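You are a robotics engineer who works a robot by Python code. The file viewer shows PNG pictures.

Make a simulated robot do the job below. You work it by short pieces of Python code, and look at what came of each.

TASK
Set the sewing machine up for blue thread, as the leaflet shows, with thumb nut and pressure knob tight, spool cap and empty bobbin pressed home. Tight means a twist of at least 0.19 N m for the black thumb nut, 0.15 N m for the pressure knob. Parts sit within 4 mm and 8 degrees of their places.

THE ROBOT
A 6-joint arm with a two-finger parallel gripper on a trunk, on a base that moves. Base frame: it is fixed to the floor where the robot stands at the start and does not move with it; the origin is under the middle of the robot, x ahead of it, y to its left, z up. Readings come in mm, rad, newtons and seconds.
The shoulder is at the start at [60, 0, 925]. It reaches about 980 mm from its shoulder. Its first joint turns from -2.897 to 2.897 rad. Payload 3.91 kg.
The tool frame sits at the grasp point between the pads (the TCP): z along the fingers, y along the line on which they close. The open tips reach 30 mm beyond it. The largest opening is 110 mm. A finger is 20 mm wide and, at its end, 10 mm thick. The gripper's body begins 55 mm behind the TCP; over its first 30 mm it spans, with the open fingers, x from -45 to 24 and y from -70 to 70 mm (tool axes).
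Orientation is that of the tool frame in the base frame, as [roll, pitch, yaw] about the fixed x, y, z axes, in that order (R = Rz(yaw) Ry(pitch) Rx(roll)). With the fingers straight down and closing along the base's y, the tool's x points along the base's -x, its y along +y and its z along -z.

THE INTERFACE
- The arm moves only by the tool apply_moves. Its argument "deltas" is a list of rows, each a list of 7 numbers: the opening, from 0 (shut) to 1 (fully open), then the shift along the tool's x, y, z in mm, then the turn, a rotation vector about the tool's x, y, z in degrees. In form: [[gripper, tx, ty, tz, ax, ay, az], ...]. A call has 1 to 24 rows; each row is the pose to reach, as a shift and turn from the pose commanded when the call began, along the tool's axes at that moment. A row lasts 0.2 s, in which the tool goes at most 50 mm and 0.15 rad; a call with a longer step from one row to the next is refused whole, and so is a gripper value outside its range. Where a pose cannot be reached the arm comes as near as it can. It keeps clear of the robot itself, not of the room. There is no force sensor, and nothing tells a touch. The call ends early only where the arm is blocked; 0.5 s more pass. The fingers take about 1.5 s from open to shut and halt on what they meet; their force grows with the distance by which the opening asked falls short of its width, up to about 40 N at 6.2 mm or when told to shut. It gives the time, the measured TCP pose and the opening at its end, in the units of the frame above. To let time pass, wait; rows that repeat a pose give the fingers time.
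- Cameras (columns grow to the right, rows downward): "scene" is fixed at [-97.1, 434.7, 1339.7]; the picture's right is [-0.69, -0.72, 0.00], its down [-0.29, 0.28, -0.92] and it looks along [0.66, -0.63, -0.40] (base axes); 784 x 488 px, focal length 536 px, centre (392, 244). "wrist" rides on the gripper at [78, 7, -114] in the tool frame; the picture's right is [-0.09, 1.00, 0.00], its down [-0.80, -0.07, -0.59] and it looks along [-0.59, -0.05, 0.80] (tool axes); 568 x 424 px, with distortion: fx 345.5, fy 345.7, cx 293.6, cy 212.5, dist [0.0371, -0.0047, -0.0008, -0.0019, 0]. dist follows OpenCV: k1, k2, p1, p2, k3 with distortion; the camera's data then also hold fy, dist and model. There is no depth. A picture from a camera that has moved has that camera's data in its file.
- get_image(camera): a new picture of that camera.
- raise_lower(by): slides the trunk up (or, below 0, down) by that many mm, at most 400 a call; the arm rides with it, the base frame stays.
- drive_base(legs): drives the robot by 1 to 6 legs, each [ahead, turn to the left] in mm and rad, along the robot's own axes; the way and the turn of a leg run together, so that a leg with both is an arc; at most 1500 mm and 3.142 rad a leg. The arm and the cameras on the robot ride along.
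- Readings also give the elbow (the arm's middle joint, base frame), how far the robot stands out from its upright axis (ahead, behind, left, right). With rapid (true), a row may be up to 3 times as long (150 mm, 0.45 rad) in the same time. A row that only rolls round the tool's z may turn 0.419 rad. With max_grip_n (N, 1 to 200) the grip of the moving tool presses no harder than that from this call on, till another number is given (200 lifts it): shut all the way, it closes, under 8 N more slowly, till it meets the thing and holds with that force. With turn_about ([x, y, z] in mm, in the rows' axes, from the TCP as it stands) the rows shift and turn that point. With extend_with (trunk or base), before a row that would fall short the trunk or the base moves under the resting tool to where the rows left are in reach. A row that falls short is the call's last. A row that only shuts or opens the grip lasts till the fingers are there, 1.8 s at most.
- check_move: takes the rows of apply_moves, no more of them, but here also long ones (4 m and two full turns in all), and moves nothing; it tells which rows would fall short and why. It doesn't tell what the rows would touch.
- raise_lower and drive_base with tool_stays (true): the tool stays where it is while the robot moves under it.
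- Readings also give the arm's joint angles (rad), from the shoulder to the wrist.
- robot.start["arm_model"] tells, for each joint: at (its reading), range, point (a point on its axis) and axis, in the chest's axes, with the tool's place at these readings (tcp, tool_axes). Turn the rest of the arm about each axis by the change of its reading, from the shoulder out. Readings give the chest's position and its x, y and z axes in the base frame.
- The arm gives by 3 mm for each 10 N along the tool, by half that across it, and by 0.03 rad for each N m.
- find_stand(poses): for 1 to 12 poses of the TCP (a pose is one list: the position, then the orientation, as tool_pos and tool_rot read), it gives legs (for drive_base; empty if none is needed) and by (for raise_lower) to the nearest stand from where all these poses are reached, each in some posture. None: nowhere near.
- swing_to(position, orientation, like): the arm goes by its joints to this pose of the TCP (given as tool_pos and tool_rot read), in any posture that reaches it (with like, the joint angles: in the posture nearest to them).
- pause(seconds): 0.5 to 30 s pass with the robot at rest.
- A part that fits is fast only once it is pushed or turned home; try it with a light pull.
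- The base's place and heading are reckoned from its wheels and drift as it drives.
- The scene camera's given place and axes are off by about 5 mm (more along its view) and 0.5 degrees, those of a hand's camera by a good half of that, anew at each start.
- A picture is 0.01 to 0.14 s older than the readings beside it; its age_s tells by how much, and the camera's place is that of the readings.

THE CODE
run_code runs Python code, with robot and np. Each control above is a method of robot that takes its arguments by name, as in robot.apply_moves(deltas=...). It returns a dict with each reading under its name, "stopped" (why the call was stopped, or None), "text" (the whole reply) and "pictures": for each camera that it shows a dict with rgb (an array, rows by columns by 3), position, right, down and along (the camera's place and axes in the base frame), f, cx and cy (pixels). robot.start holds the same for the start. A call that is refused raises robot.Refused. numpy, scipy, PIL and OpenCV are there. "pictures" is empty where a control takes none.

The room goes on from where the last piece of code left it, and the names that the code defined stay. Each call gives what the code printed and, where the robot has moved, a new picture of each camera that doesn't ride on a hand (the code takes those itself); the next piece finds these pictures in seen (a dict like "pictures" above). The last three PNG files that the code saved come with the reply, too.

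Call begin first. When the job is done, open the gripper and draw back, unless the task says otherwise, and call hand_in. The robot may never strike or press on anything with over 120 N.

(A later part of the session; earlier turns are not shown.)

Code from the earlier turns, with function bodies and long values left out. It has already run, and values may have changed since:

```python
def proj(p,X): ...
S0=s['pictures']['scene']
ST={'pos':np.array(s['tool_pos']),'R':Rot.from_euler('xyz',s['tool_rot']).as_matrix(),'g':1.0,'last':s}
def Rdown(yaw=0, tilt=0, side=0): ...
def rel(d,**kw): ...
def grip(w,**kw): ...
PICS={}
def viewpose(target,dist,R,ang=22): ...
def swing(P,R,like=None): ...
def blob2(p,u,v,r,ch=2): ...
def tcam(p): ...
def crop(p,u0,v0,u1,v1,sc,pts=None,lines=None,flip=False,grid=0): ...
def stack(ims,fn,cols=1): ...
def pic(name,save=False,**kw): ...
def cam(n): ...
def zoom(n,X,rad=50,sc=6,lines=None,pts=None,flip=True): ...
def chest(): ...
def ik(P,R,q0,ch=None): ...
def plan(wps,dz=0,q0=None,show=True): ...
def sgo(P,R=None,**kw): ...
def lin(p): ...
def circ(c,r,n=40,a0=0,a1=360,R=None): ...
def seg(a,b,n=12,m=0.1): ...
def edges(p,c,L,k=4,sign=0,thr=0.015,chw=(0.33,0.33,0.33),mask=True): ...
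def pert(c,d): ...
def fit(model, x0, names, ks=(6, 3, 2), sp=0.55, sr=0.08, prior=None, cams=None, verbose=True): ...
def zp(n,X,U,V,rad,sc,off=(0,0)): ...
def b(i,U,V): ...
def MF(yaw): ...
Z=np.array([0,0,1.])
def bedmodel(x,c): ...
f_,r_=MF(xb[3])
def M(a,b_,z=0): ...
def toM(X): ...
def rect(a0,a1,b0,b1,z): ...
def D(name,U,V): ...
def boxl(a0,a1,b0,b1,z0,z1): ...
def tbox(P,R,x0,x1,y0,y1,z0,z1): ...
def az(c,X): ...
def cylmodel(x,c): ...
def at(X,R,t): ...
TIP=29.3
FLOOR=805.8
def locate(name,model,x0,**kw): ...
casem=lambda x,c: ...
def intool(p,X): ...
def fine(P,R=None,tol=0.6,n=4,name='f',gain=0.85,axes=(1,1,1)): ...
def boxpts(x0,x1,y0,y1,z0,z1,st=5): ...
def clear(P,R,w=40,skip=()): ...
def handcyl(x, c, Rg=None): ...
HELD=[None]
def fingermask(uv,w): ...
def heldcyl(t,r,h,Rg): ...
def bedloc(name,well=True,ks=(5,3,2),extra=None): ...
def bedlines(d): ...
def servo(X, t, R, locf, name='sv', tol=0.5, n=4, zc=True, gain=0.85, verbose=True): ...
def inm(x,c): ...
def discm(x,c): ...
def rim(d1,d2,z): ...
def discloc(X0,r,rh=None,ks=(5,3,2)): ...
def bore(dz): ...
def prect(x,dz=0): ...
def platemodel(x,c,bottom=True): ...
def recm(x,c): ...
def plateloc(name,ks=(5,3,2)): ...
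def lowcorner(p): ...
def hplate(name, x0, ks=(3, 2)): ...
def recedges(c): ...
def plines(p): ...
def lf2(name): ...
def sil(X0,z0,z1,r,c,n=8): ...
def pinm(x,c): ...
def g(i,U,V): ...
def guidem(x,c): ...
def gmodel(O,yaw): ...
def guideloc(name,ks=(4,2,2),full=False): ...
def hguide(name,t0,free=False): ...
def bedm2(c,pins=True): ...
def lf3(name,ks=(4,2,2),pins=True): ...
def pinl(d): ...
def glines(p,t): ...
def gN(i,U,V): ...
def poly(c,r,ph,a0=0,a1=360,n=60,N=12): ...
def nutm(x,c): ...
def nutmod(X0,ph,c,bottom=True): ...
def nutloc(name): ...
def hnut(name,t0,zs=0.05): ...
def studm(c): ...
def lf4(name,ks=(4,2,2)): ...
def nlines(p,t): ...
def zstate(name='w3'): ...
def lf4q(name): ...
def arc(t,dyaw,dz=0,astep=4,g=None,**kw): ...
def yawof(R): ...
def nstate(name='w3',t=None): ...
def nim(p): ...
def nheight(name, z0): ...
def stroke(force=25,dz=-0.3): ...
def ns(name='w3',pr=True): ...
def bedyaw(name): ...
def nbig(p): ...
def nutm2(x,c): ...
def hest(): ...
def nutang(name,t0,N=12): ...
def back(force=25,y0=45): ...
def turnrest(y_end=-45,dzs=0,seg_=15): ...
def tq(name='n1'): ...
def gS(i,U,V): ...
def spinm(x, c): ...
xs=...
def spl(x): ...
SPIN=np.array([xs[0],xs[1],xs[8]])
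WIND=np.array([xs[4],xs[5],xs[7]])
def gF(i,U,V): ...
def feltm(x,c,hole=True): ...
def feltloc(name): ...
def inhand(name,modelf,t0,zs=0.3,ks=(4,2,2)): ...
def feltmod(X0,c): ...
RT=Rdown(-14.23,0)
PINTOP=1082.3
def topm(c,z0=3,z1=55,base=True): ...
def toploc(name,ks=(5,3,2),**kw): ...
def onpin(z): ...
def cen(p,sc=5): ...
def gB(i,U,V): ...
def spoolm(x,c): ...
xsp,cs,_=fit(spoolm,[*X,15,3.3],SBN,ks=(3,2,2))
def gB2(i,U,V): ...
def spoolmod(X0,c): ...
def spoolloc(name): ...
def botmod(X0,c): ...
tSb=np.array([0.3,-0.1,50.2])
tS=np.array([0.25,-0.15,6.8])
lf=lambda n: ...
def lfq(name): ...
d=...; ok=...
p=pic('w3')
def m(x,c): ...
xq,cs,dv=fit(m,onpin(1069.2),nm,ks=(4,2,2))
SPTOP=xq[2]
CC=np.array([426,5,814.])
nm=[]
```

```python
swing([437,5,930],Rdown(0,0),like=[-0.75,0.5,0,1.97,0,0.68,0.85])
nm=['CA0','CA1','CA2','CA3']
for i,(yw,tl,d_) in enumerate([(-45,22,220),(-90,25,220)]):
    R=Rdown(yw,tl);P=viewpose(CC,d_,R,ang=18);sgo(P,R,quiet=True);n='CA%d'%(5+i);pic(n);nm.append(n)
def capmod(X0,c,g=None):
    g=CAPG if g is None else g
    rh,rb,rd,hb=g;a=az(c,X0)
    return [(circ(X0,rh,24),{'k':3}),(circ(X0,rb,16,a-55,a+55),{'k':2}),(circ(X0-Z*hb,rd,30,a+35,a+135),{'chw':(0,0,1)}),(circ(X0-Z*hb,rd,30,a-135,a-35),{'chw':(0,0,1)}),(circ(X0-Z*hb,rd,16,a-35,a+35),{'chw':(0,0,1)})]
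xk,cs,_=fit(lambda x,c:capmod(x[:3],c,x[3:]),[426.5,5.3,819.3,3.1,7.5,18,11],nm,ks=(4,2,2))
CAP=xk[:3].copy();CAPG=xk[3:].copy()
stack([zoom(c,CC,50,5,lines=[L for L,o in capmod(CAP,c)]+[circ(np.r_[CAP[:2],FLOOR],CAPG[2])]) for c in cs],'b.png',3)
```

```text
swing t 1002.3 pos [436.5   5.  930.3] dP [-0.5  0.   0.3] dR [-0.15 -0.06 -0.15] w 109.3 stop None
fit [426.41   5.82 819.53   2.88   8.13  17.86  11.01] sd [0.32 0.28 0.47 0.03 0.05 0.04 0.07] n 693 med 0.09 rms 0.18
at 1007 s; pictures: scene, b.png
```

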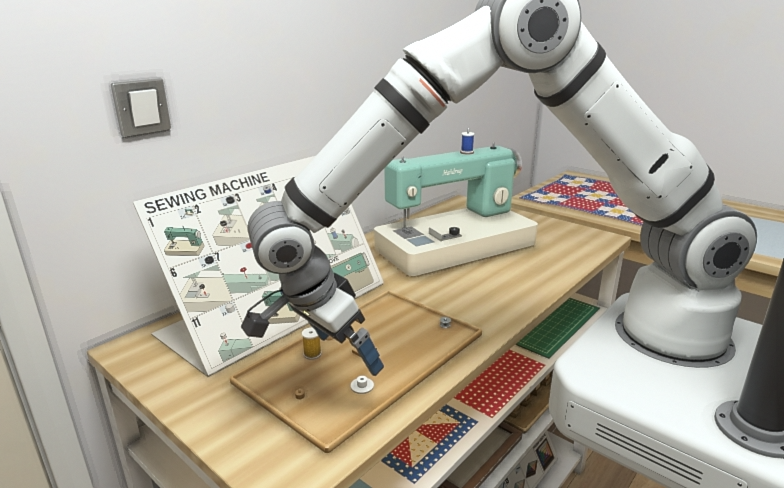

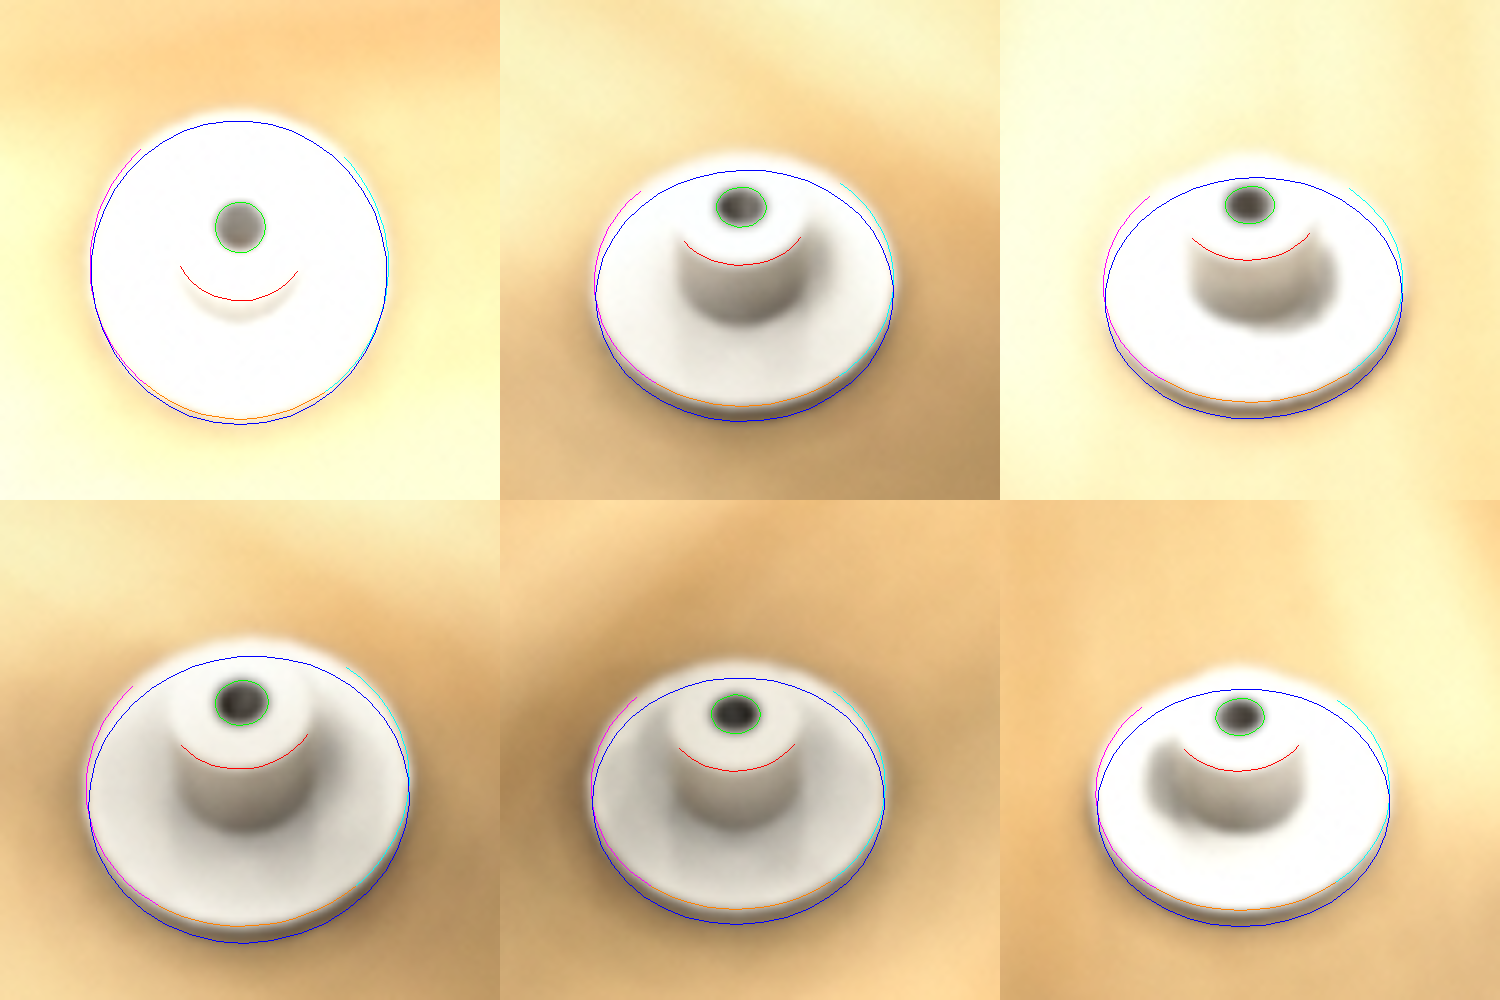

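```python
R=Rdown(0,0);tK=np.array([0,0,TIP-10.0])
sgo(at(CAP+Z*60,R,tK),R);grip(28,max_grip_n=40);sgo(at(CAP+Z*18,R,tK),step=20)
def caploc(name):
    x_,_,_=fit(lambda x,c:capmod(CAP+x,c),[0,0,0],[name],sp=0,ks=(6,3,2),prior=[3,3,0.2],verbose=False);return x_
p,d,e_=servo(CAP+Z*14,tK,R,caploc,tol=0.6);print(d)
rel([0,0,-12+e_[2]],step=5)
p,d,e_=servo(CAP,tK,R,caploc,tol=0.5,gain=0.7);print(d)
grip(0,max_grip_n=25);p=pic('p3');d=caploc('p3');tK=intool(p,CAP+d);print(tK)
rel([0,0,12],step=5);rel([0,0,50]);p=pic('p4');print(inhand('p3',capmod,tK,0.05),inhand('p4',capmod,tK,0.05),inhand('p4',capmod,tK,3))
stack([crop(PICS[n],220,95,360,215,5).rotate(180) for n in('p3','p4')],'a.png',2)
```

```text
t 1010.1 pos [426.    5.3 898.4] dP [-0.41 -0.52 -0.43] dR [0.21 0.06 0.09] w 109.3 stop None
 t 1011.7 pos [426.4   5.7 898.2] dP [-0.01 -0.12 -0.63] dR [-0.02 -0.11  0.09] w 27.8 stop None
 t 1012.8 pos [427.    6.2 856.4] dP [ 0.59  0.38 -0.43] dR [-0.02 -0.11  0.09] w 27.8 stop None
  err [-0.31 -0.01 -3.79]
  err [-0.72  0.05  0.11]
  err [0.27 0.38 0.17]
[ 0.4  -0.93 -0.03]
 t 1016.5 pos [426.2   5.6 840.8] dP [ 0.67 -0.25 -1.06] dR [-0.02 -0.11  0.09] w 27.8 stop None
  err [ 0.33 -0.13 -2.14]
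  err [ 0.85 -0.49 -1.86]
  err [-0.02  0.13 -0.28]
[ 0.45  0.28 -0.  ]
 t 1020.5 pos [426.7   5.2 839.5] dP [ 0.34 -0.21  0.44] dR [-0.09 -0.11  0.09] w 14.6 stop None
[-0.02 -0.13 19.56]
 t 1021.8 pos [425.5   4.6 851.2] dP [-0.86 -0.81  0.14] dR [-0.09 -0.11  0.09] w 14.6 stop None
 t 1022.7 pos [424.6   5.9 900.6] dP [-1.76  0.49 -0.46] dR [-0.09 -0.11  0.09] w 14.6 stop None
[-0.01 -0.13 19.55] [ 0.51 -0.07 19.52] [ 2.4   0.21 15.43]
at 1023 s; pictures: scene, a.png
```

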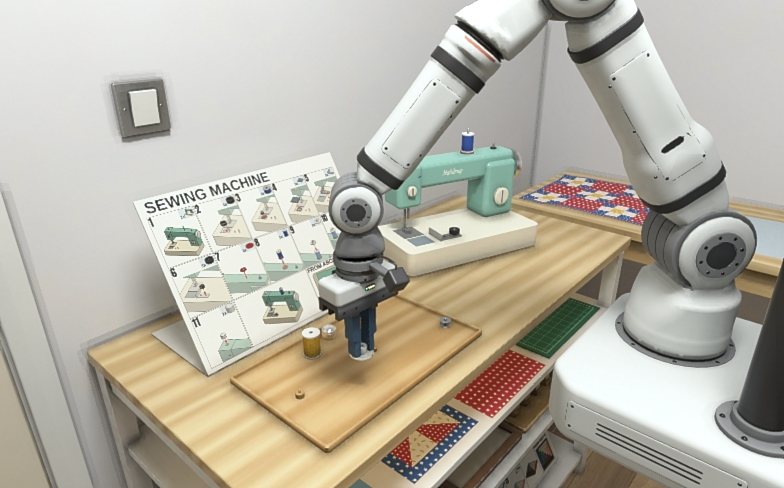

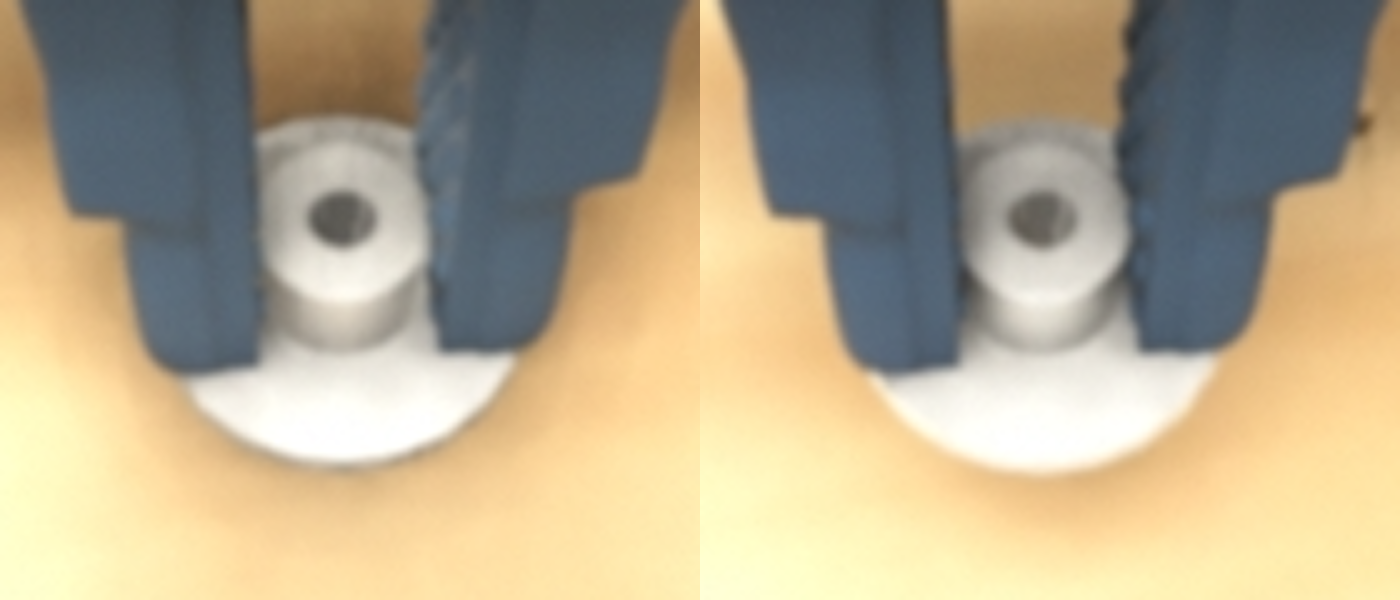

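```python
tK=np.array([0.0,-0.1,19.55]);tKb=tK+[0,0,13.7];PINTOP=1082.8
sgo([470,-80,1000]);sgo([540,-330,1160],RT);sgo(at(onpin(PINTOP+25),RT,tKb)-f_*30);sgo(at(onpin(PINTOP+12),RT,tKb),step=15)
HELD[0]=np.concatenate([heldcyl(tK+[0,0,11],18,2.7,RT),heldcyl(tK,8,11,RT)])
def topm2(c):
    a=az(c,SPIN);return [(circ(xq-Z*41,14,30,a-60,a+60),{'chw':(1,0,0),'k':3})]+spinm(xs,c)[2:]
def lf5(name,verbose=False):
    x_,_,_=fit(lambda x,c:[(L+x,o) for L,o in topm2(c)],[0.4,0.6,0.2],[name],sp=0,ks=(5,3,2),prior=[1.5,1.5,0.2],verbose=verbose);return x_
rel([0,0,-8],step=4)
p,d,e_=servo(onpin(PINTOP+2.5),tKb,RT,lf5,tol=0.3,n=6,gain=0.65);lf5('sv',True)
print(inhand('sv',capmod,tK,0.05))
crop(p,100,20,420,240,4,lines=[proj(p['cam'],L+d) for L,o in topm2(p['cam'])]).rotate(180).save('a.png')
```

```text
t 1024.4 pos [ 470.6  -79.  1000. ] dP [0.6 1.  0. ] dR [-0.09 -0.    0.09] w 14.6 stop None
 t 1026.4 pos [ 536.9 -330.7 1159.8] dP [-3.1 -0.7 -0.2] dR [0.13 0.14 0.22] w 14.6 stop None
 t 1028.4 pos [ 688.1 -567.5 1138.9] dP [ 0.86  0.58 -2.15] dR [0.1  0.03 0.22] w 14.6 stop None
 t 1029.4 pos [ 715.8 -577.3 1126.9] dP [-0.52 -1.85 -1.15] dR [0.13 0.14 0.22] w 14.6 stop None
 t 1030.2 pos [ 715.9 -575.5 1120.4] dP [-0.42 -0.05  0.35] dR [0.1  0.03 0.22] w 14.6 stop None
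  err [-0.18  0.95 -1.  ]
  err [ 0.27  0.19 -0.66]
  err [-0.63 -0.49 -0.35]
  err [ 0.59 -0.45 -0.1 ]
  err [-0.36  0.41  0.46]
  err [-0.4   0.39  0.45]
  err [ 0.74  0.47 -0.11]
fit [-0.2   0.29  0.17] sd [0.06 0.08 0.17] n 70 med 0.06 rms 0.08
[ 0.7  -0.2  19.52]
at 1036 s; pictures: scene, a.png
```

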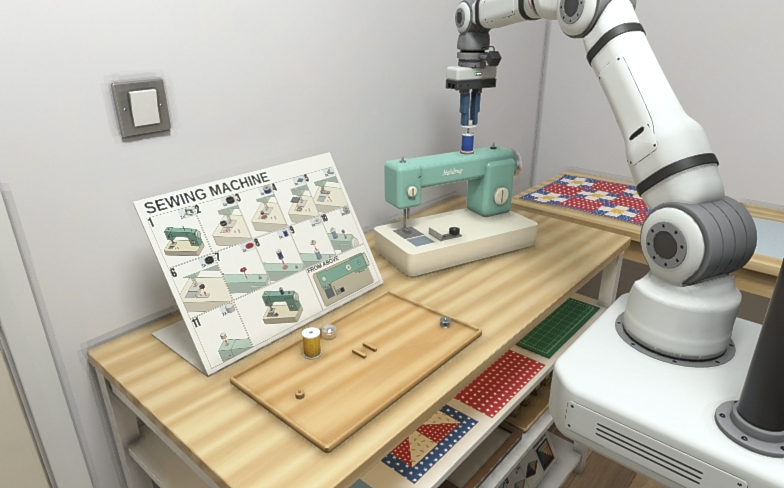

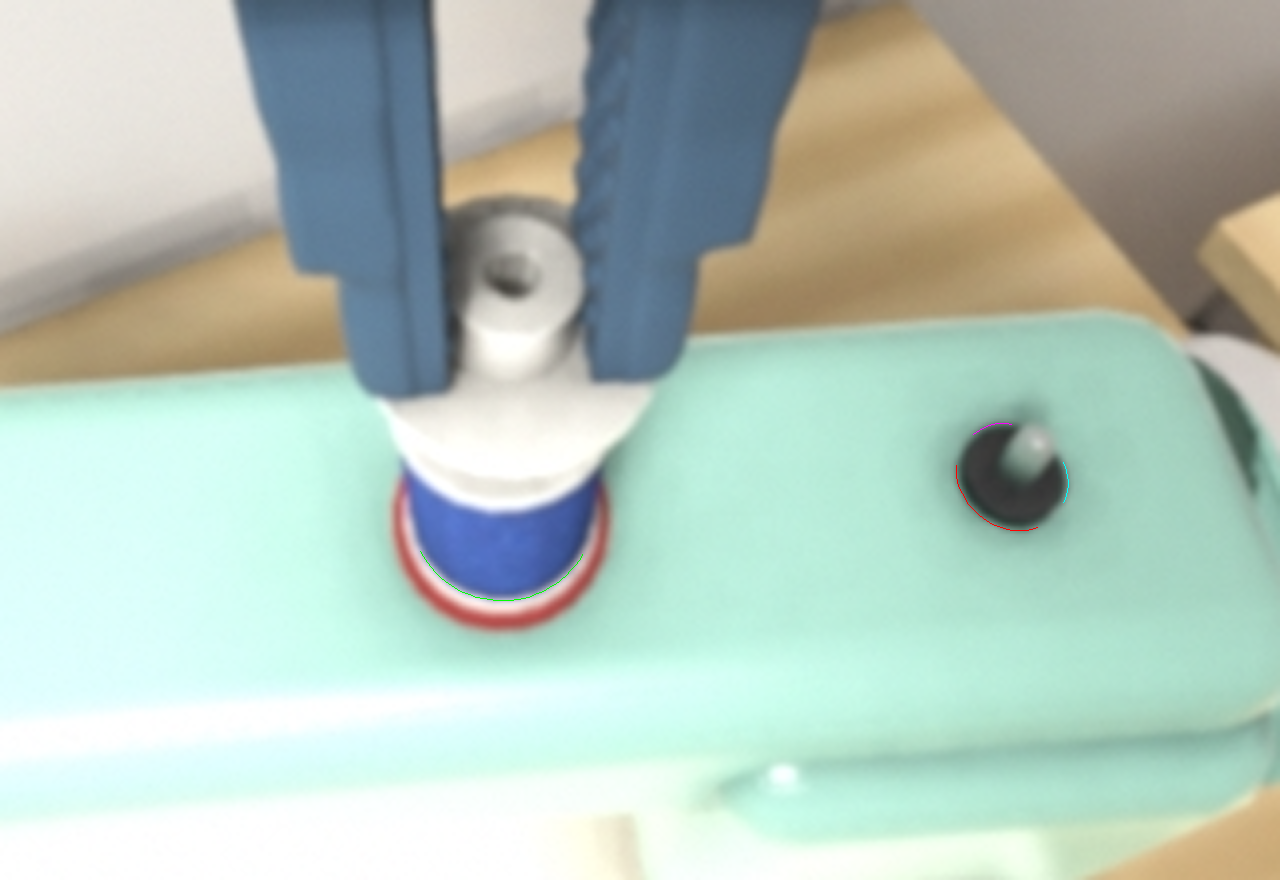

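```python
def holepx(p,t,r=9):
    u,v=proj(tcam(p),t)[0];return np.array(blob2(p,u,v,r,ch=1))
def cstate(name='w2'):
    p=pic(name);d=lf5(name);X=p['tool'][0]+p['tool'][1]@tKb-d
    lag=ST['pos']+RT@tKb-X
    print('gap %.1f'%(X[2]-SPTOP),'xy',(X-SPIN)[:2],'cmd-true',lag,'hole px',holepx(p,tK),'w',p['w']);return p,X,lag
p,X,lag0=cstate();ims=[]
rel([0.4,0.25,-2],quiet=True)
for i in range(8):
    p,X,lag=cstate();ims.append(cen(p,3))
    if lag[2]-lag0[2]<-2.5:break
    rel([0,0,-2],quiet=True)
stack(ims,'a.png',4)
```

```text
gap 15.6 xy [-0.75 -0.47] cmd-true [0.29 1.11 0.67] hole px [299.94 170.52] w 14.6
gap 14.0 xy [-1.01  0.55] cmd-true [0.95 0.35 0.28] hole px [299.89 170.43] w 14.6
gap 11.7 xy [-0.42  0.5 ] cmd-true [0.36 0.4  0.65] hole px [299.89 170.43] w 14.6
gap 9.6 xy [-0.17  0.38] cmd-true [0.11 0.52 0.67] hole px [299.16 170.36] w 14.6
gap 8.1 xy [0.13 0.28] cmd-true [-0.19  0.62  0.17] hole px [299.23 170.19] w 14.6
gap 6.2 xy [0.02 0.01] cmd-true [-0.08  0.88  0.15] hole px [300.81 170.99] w 14.6
gap 3.9 xy [-0.23  0.32] cmd-true [0.17 0.58 0.45] hole px [304.36 172.22] w 14.6
gap 2.7 xy [-0.23  0.34] cmd-true [ 0.17  0.55 -0.4 ] hole px [300.02 171.62] w 14.6
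gap 0.6 xy [-0.2   0.31] cmd-true [ 0.14  0.58 -0.27] hole px [299.37 172.05] w 14.6
at 1045 s; pictures: scene, a.png
```

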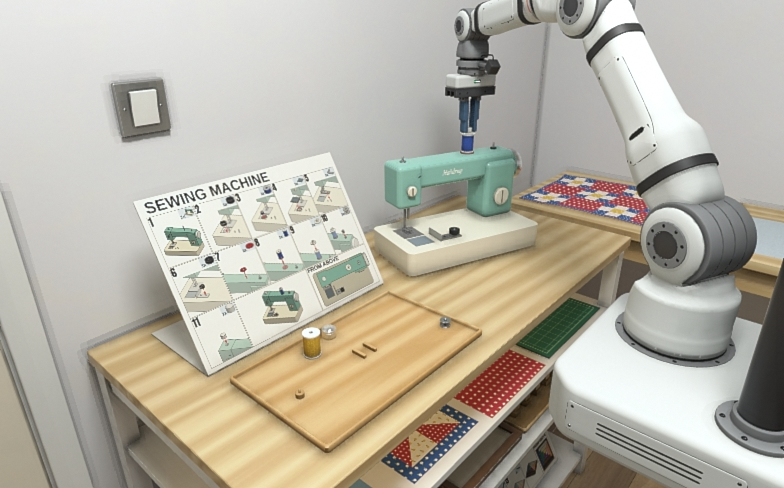

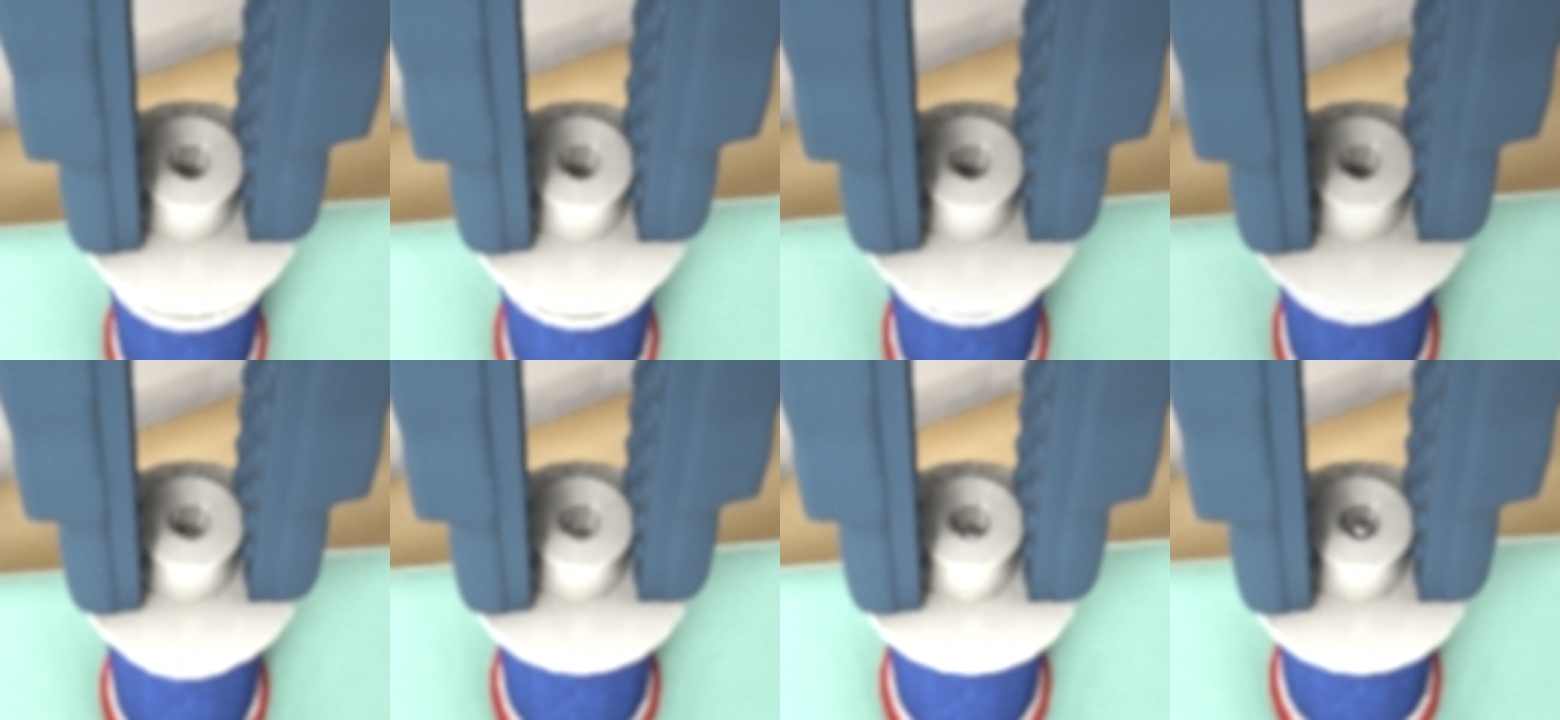

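```python
ims=[]
for i in range(5):
    p,X,lag=cstate();ims.append(cen(p,3))
    if lag[2]<-6.8:break
    rel([0,0,-2],quiet=True)
stack(ims,'a.png',5)
```

```text
gap -0.7 xy [-0.21  0.26] cmd-true [ 0.15  0.64 -0.99] hole px [302.19 172.11] w 14.6
gap -0.9 xy [-0.2   0.24] cmd-true [ 0.14  0.66 -2.82] hole px [300.84 172.04] w 14.6
gap -0.7 xy [-0.27  0.3 ] cmd-true [ 0.2   0.6  -5.01] hole px [301.77 172.01] w 14.6
gap -0.6 xy [-0.24  0.29] cmd-true [ 0.18  0.6  -7.12] hole px [303.83 172.57] w 14.6
at 1049 s; pictures: scene, a.png
```

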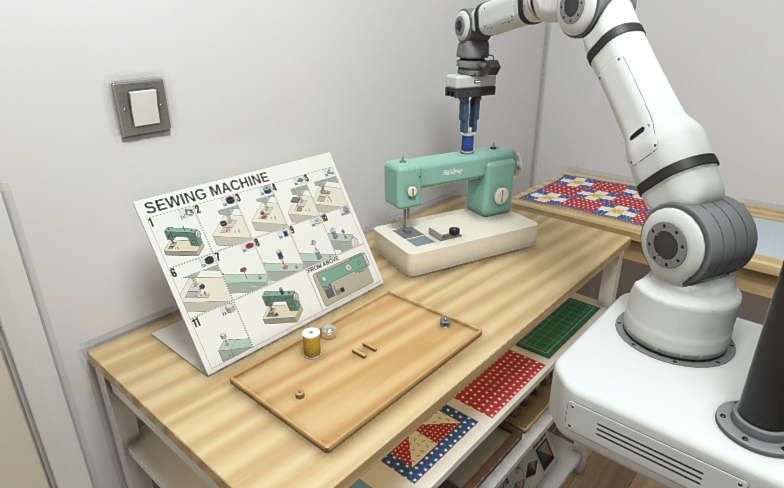

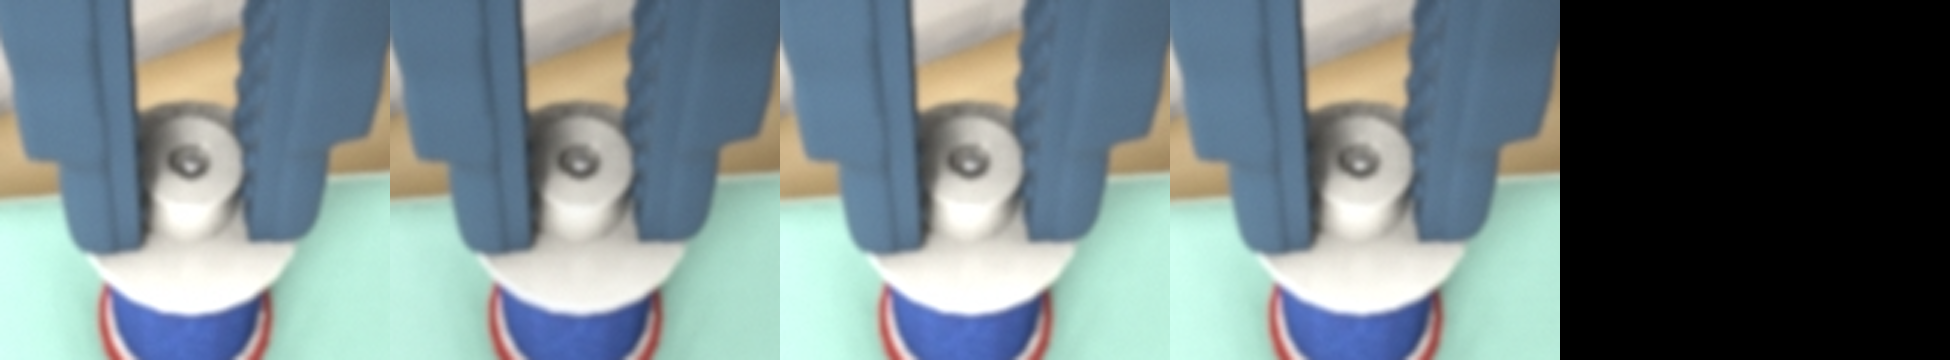

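```python
rel([0,0,7.3],step=3,quiet=True);p,X,lag=cstate()
for i in range(3):
    rel([0,0,0.7],quiet=True);p,X,lag=cstate()
    if X[2]-SPTOP>0.2:break
```

```text
gap 0.0 xy [0.06 0.  ] cmd-true [-0.12  0.89 -0.39] hole px [304.95 173.55] w 14.5
gap 0.1 xy [ 0.19 -0.1 ] cmd-true [-0.25  1.    0.2 ] hole px [302.94 173.32] w 14.5
gap 0.1 xy [ 0.17 -0.11] cmd-true [-0.23  1.    0.88] hole px [302.68 173.12] w 14.5
gap 0.1 xy [ 0.21 -0.12] cmd-true [-0.27  1.02  1.61] hole px [301.85 172.92] w 14.5
at 1053 s; pictures: scene
```

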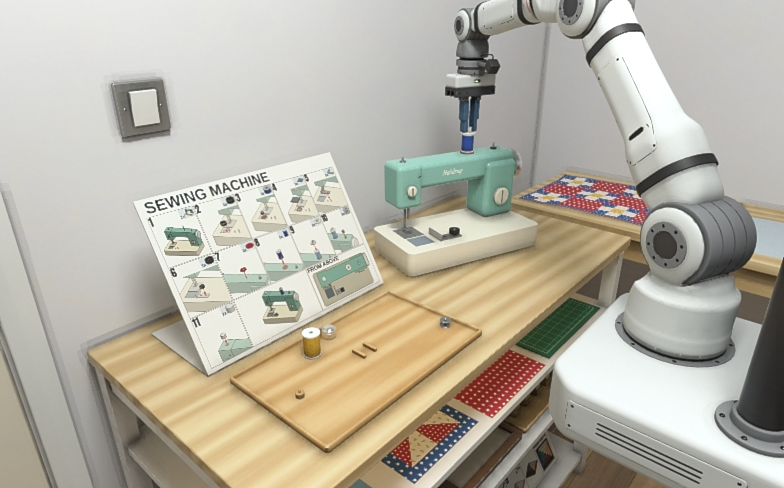

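```python
print(cstate())
```

```text
gap 0.1 xy [ 0.2  -0.11] cmd-true [-0.26  1.    1.62] hole px [301.48 173.  ] w 14.5
({'position': array([ 643.8, -549.3, 1218. ]), 'right': array([0.33, 0.94, 0.  ]), 'down': array([ 0.76, -0.26,  0.59]), 'along': array([ 0.56, -0.19, -0.8 ]), 'f': 345.5, 'cx': 293.6, 'cy': 212.5, 'fy': 345.7, 'dist': array([ 0.04, -0.  , -0.  , -0.  ,  0.  ]), 'model': 'radial', 'age_s': 0.015, 'rgb': array([[[248, 207, 152],
        [248, 209, 153],
        [246, 208, 152],
        ...,
        [225, 253, 240],
        [228, 255, 242],
        [227, 255, 241]],

       [[248, 209, 153],
        [247, 208, 153],
        [247, 209, 152],
        ...,
        [229, 255, 243],
        [230, 255, 243],
        [229, 255, 243]],

       [[250, 210, 156],
        [247, 208, 152],
        [247, 208, 152],
        ...,
        [234, 255, 246],
        [233, 255, 245],
        [232, 255, 245]],

       ...,

       [[165, 158, 146],
        [164, 158, 145],
        [164, 158, 146],
        ...,
        [255, 255, 253],
        [255, 255, 253],
        [255, 255, 253]],

       [[166, 160, 147],
        [166, 160, 148],
        [165, 160, 148],
        ...,
        [255, 255, 253],
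        [255, 255, 254],
        [255, 255, 253]],

       [[165, 160, 147],
        [164, 159, 147],
        [164, 160, 148],
        ...,
        [255, 254, 253],
        [253, 253, 252],
        [254, 254, 253]]], shape=(424, 568, 3), dtype=uint8), 'tcp': (array([ 716.4, -573.7, 1103.2]), array([[-0.97,  0.24, -0.  ],
       [ 0.24,  0.97,  0.  ],
       [ 0.  ,  0.  , -1.  ]])), 'cmd': (array([ 716.26, -574.55, 1104.67]), array([[-0.97,  0.25,  0.  ],
       [ 0.25,  0.97,  0.  ],
       [ 0.  , -0.  , -1.  ]])), 'q': [0.447, 0.621, 0.0, 1.15, 0.0, 1.37, -0.098], 'w': 14.5, 'tool': (array([ 717.02, -574.21, 1103.33]), array([[-0.97,  0.24, -0.  ],
       [ 0.24,  0.97,  0.  ],
       [ 0.  ,  0.  , -1.  ]])), 'cam': {'position': array([ 644.33, -547.17, 1218.84]), 'right': array([ 0.32,  0.95, -0.01]), 'down': array([ 0.76, -0.26,  0.6 ]), 'along': array([ 0.56, -0.2 , -0.8 ]), 'f': 345.5, 'cx': 293.6, 'cy': 212.5, 'fy': 345.7, 'dist': array([ 0.04, -0.  , -0.  , -0.  ,  0.  ]), 'model': 'radial', 'age_s': 0.015, 'rgb': array([[[248, 207, 152],
        [248, 209, 153],
        [246, 208, 152],
        ...,
        [225, 253, 240],
        [228, 255, 242],
        [227, 255, 241]],

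       [[248, 209, 153],
        [247, 208, 153],
        [247, 209, 152],
        ...,
        [229, 255, 243],
        [230, 255, 243],
        [229, 255, 243]],

       [[250, 210, 156],
        [247, 208, 152],
        [247, 208, 152],
        ...,
        [234, 255, 246],
        [233, 255, 245],
        [232, 255, 245]],

       ...,

       [[165, 158, 146],
        [164, 158, 145],
        [164, 158, 146],
        ...,
        [255, 255, 253],
        [255, 255, 253],
        [255, 255, 253]],

       [[166, 160, 147],
        [166, 160, 148],
        [165, 160, 148],
        ...,
        [255, 255, 253],
        [255, 255, 254],
        [255, 255, 253]],

       [[165, 160, 147],
        [164, 159, 147],
        [164, 160, 148],
        ...,
        [255, 254, 253],
        [253, 253, 252],
        [254, 254, 253]]], shape=(424, 568, 3), dtype=uint8), 'tcp': (array([ 716.4, -573.7, 1103.2]), array([[-0.97,  0.24, -0.  ],
       [ 0.24,  0.97,  0.  ],
       [ 0.  ,  0.  , -1.  ]])), 'cmd': (array([ 716.26, -574.55, 1104.67]), array([[-0.97,  0.25,  0.  ],
       [ 0.25,  0.97,  0.  ],
       [ 0.  , -0.  , -1.  ]])), 'q': [0.447, 0.621, 0.0, 1.15, 0.0, 1.37, -0.098], 'w': 14.5, 'tool': (array([ 717.02, -574.21, 1103.33]), array([[-0.97,  0.24, -0.  ],
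       [ 0.24,  0.97,  0.  ],
       [ 0.  ,  0.  , -1.  ]]))}, 'lin': array([[[0.94, 0.63, 0.32],
        [0.94, 0.65, 0.33],
        [0.92, 0.64, 0.32],
        ...,
        [0.76, 0.98, 0.88],
        [0.78, 1.  , 0.89],
        [0.77, 1.  , 0.88]],

       [[0.94, 0.65, 0.33],
        [0.93, 0.64, 0.33],
        [0.93, 0.65, 0.32],
        ...,
        [0.79, 1.  , 0.9 ],
        [0.8 , 1.  , 0.9 ],
        [0.79, 1.  , 0.9 ]],

       [[0.96, 0.65, 0.34],
        [0.93, 0.64, 0.32],
        [0.93, 0.64, 0.32],
        ...,
        [0.83, 1.  , 0.92],
        [0.82, 1.  , 0.92],
        [0.81, 1.  , 0.92]],

       ...,

       [[0.38, 0.35, 0.29],
        [0.38, 0.35, 0.29],
        [0.38, 0.35, 0.29],
        ...,
        [1.  , 1.  , 0.98],
        [1.  , 1.  , 0.98],
        [1.  , 1.  , 0.98]],

       [[0.39, 0.36, 0.3 ],
        [0.39, 0.36, 0.3 ],
        [0.38, 0.36, 0.3 ],
        ...,
        [1.  , 1.  , 0.98],
        [1.  , 1.  , 0.99],
        [1.  , 1.  , 0.98]],

       [[0.38, 0.36, 0.3 ],
        [0.38, 0.35, 0.3 ],
        [0.38, 0.36, 0.3 ],
        ...,
        [1.  , 0.99, 0.98],
        [0.98, 0.98, 0.97],
        [0.99, 0.99, 0.98]]], shape=(424, 568, 3))}, array([ 716.5 , -575.65, 1069.81]), array([-0.26,  1.  ,  1.62]))
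at 1053 s; pictures: scene
```

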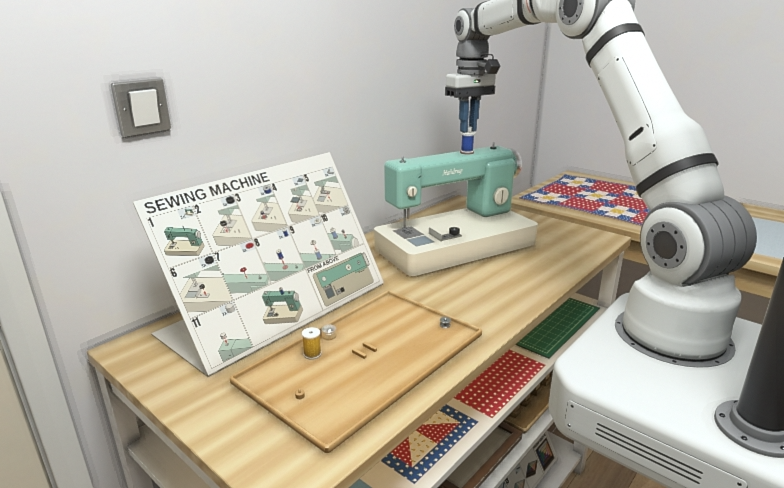

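```python
rel([0,-0.6,0.6],quiet=True);_=cstate()
rel([0,0,-4],quiet=True);_=cstate()
rel([0,0,-3],quiet=True);_=cstate()
rel([0,0,-2.5],quiet=True);_=cstate()
```

```text
gap 0.1 xy [ 0.2  -0.11] cmd-true [-0.26  0.4   2.19] hole px [302.2  173.12] w 14.5
gap 0.1 xy [ 0.12 -0.02] cmd-true [-0.18  0.31 -1.79] hole px [302.42 173.12] w 14.5
gap -0.1 xy [ 0.17 -0.1 ] cmd-true [-0.24  0.39 -4.6 ] hole px [303.82 173.26] w 14.5
gap -0.1 xy [ 0.17 -0.06] cmd-true [-0.24  0.36 -7.1 ] hole px [304.13 173.65] w 14.5
at 1057 s; pictures: scene
```

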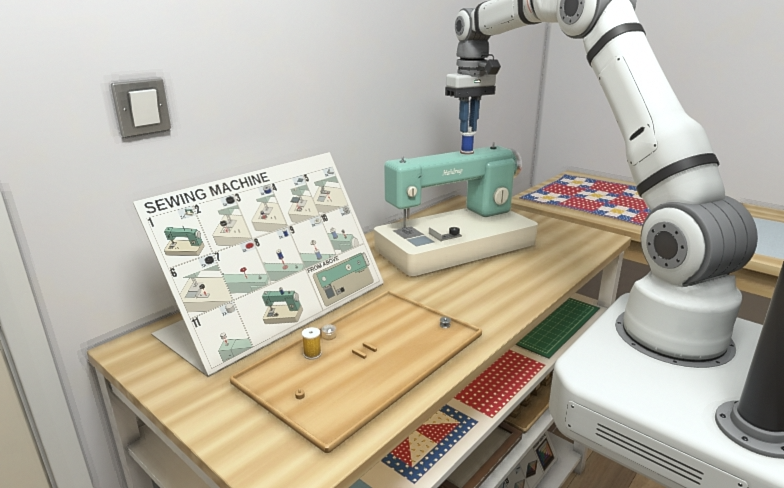

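```python
rel([0,0,7.0],quiet=True);_=cstate()
grip(28);HELD[0]=None
p=pic('cap_rel');print(p['w'])
rel([0,0,45],step=15,quiet=True)
p2=pic('cap_up')
stack([zoom('cap_rel',[716.3,-575.5,1075],80,4),zoom('cap_up',[716.3,-575.5,1070],80,4)],'a.png',2)
```

```text
gap -0.2 xy [ 0.2  -0.14] cmd-true [-0.26  0.44 -0.02] hole px [303.83 173.23] w 14.5
 t 1058.5 pos [ 715.3 -573.1 1102.4] dP [-0.96  2.05 -0.37] dR [0.06 0.1  0.04] w 27.3 stop None
27.3
at 1061 s; pictures: scene, a.png
```

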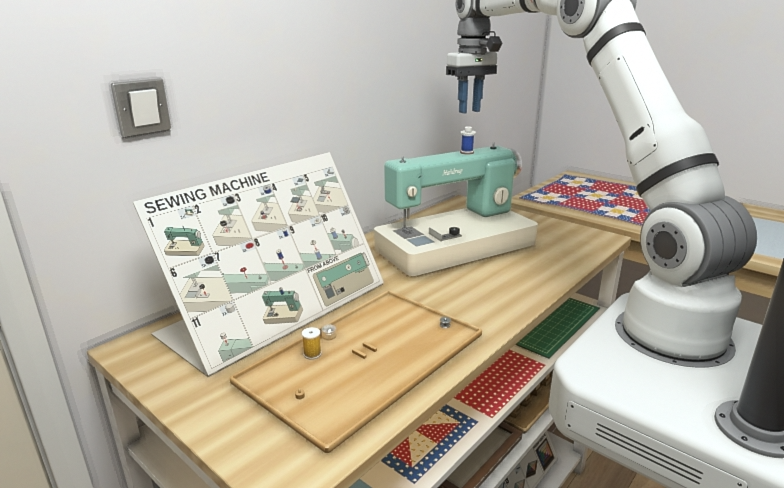

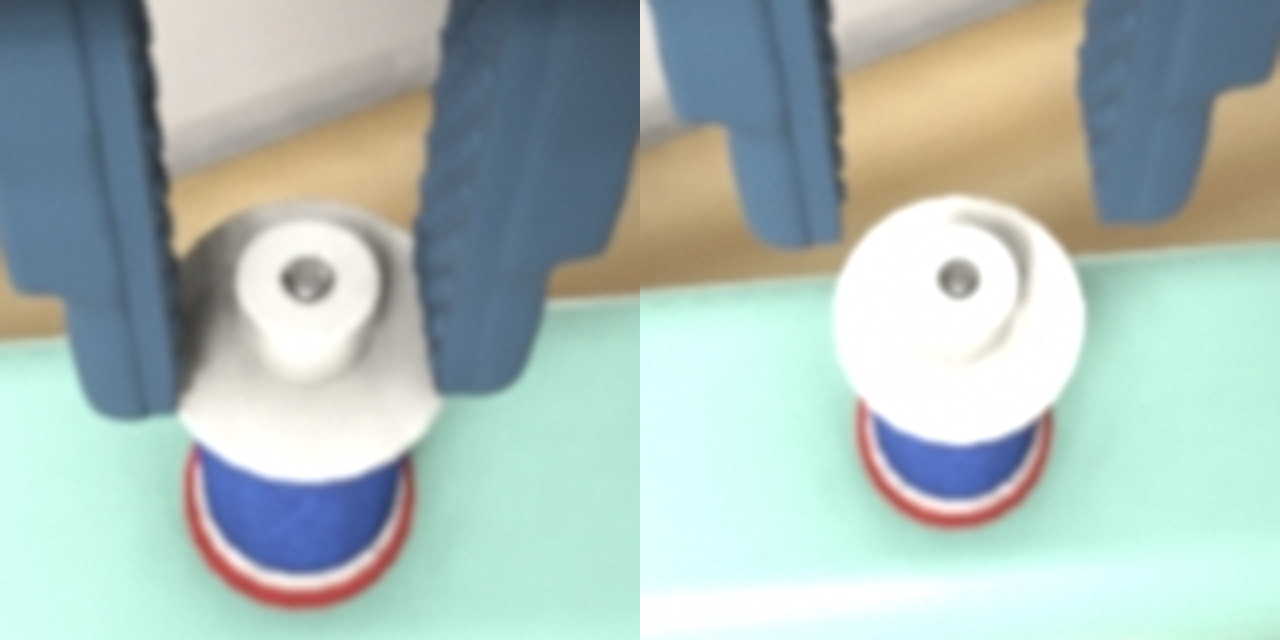

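```python
print(xs)
P=np.array([696.9,-653.07,1039.5+30+40])
print(clear(P,RT,28))
sgo([P[0],P[1],ST['pos'][2]],RT,step=25)
sgo(P,RT,step=15)
p=pic('wd1',save=True)
stack([zoom('wd1',WIND,60,8)],'a.png')
```

```text
[ 716.3  -575.55    2.56 1081.13  696.9  -653.07    7.88 1026.88 1022.79    2.6  1038.52]
(39.1, 'fing', 'wind')
 t 1061.8 pos [ 697.2 -654.4 1146. ] dP [ 0.3  -1.33 -1.77] dR [0.17 0.07 0.04] w 27.6 stop None
 t 1062.8 pos [ 697.  -652.8 1109.4] dP [ 0.1   0.27 -0.1 ] dR [0.06 0.1  0.04] w 27.6 stop None
at 1063 s; pictures: scene, wd1.png, a.png
```

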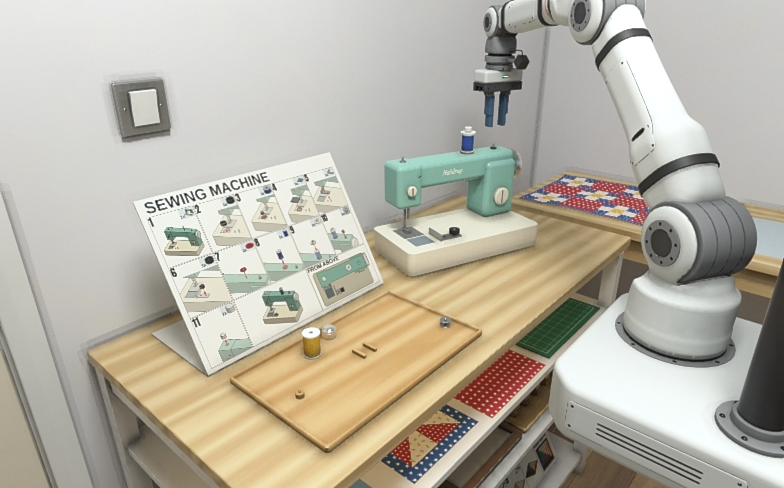

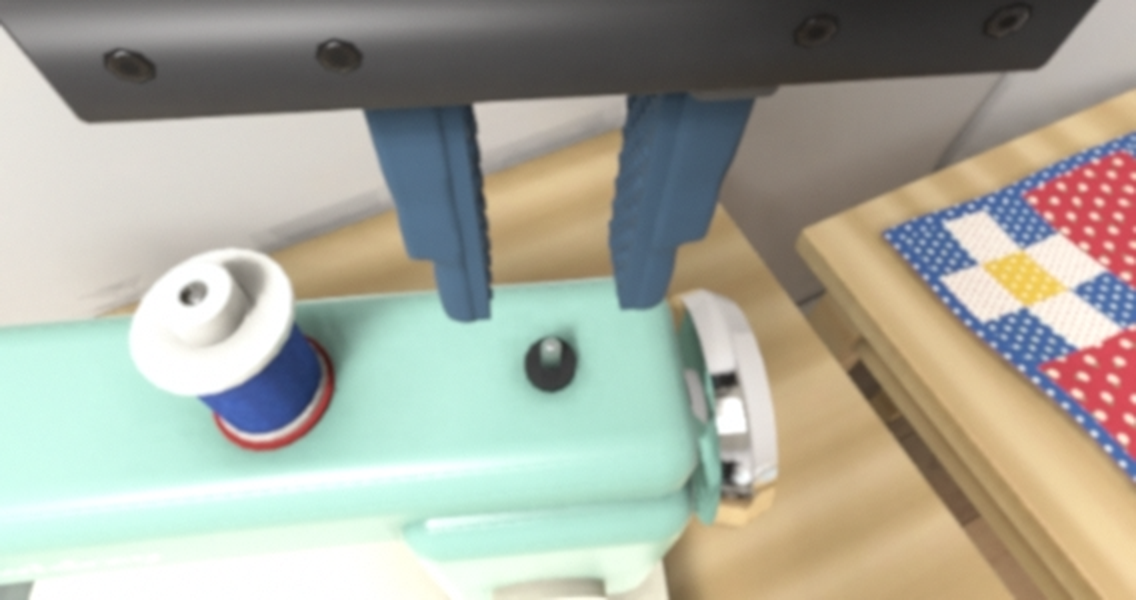

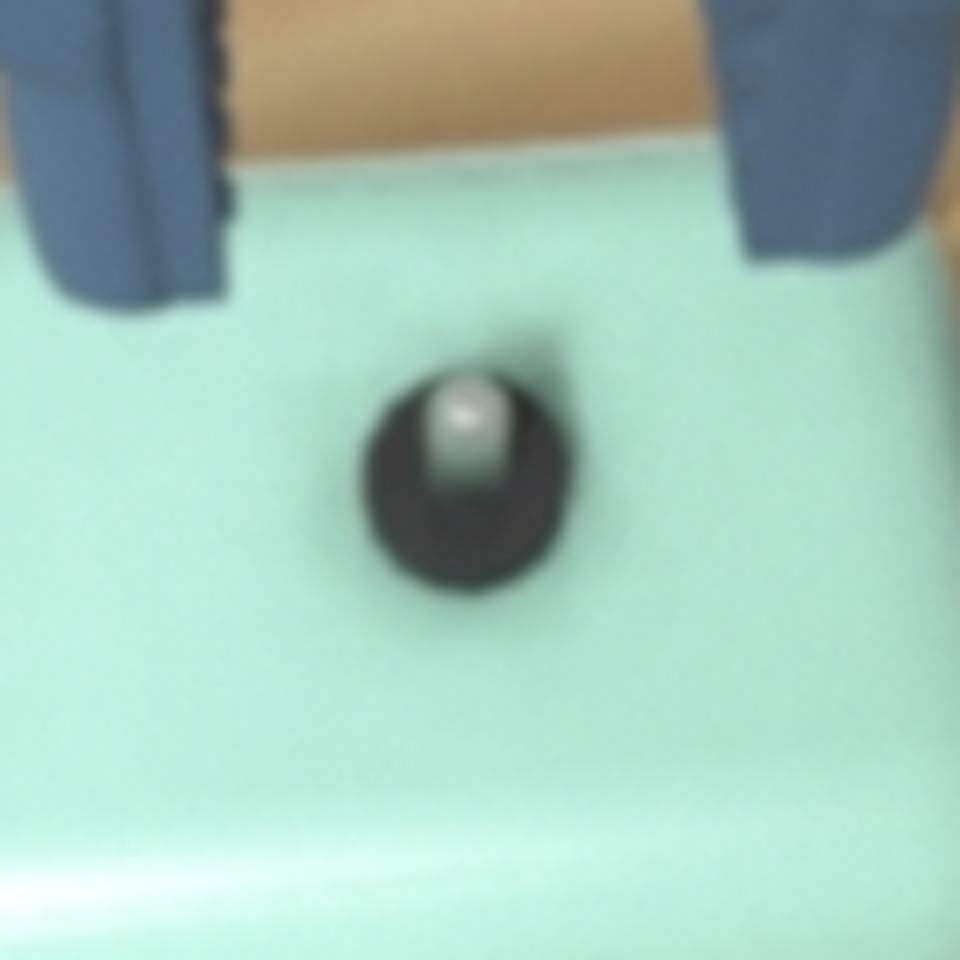

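```python
sgo([696.9,-653.07,1075],RT,step=12)
p=pic('wd2')
def wm(x,c):
    return [(L+x,o) for L,o in spinm(xs,c)[2:]]
for n in ['wd1','wd2']:
    x_,_,_=fit(wm,[0,0,0],[n],sp=0,ks=(5,3,2),prior=[2,2,0.2]);print(n,x_, lf5(n))
im=zoom('wd2',WIND,40,10,lines=[L for L,o in wm(x_,cam('wd2'))])
sgo([696.9,-653.07,1170],RT,step=25)
STUD=np.array([760.2,-400.6,1030.])
sgo([755,-402,1170],RT,step=35)
P=np.array([760.2,-400.6,1100]);print(clear(P,RT,28))
sgo(P,RT,step=20)
p=pic('ks1',save=True)
stack([im,zoom('ks1',STUD,40,10)],'a.png',2)
```

```text
t 1064.2 pos [ 697.  -653.  1075.1] dP [0.1  0.07 0.1 ] dR [0.06 0.1  0.04] w 27.6 stop None
fit [ 0.26 -0.14  0.06] sd [0.1  0.09 0.21] n 38 med 0.13 rms 0.45
wd1 [ 0.26 -0.14  0.06] [ 0.15 -0.06  0.32]
fit [0.21 0.28 0.08] sd [0.11 0.08 0.22] n 39 med 0.15 rms 0.5
wd2 [0.21 0.28 0.08] [-0.01  0.37  0.46]
 t 1065.9 pos [ 694.6 -653.1 1169. ] dP [-2.3  -0.03 -1.  ] dR [0.06 0.1  0.04] w 27.6 stop None
 t 1068.0 pos [ 756.9 -403.3 1170. ] dP [ 1.9 -1.3  0. ] dR [-0.    0.12  0.04] w 27.6 stop None
(32.9, 'fing', 'kstud')
 t 1069.3 pos [ 759.7 -400.  1100.2] dP [-0.5  0.6  0.2] dR [0.06 0.1  0.04] w 27.6 stop None
at 1070 s; pictures: scene, ks1.png, a.png
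```

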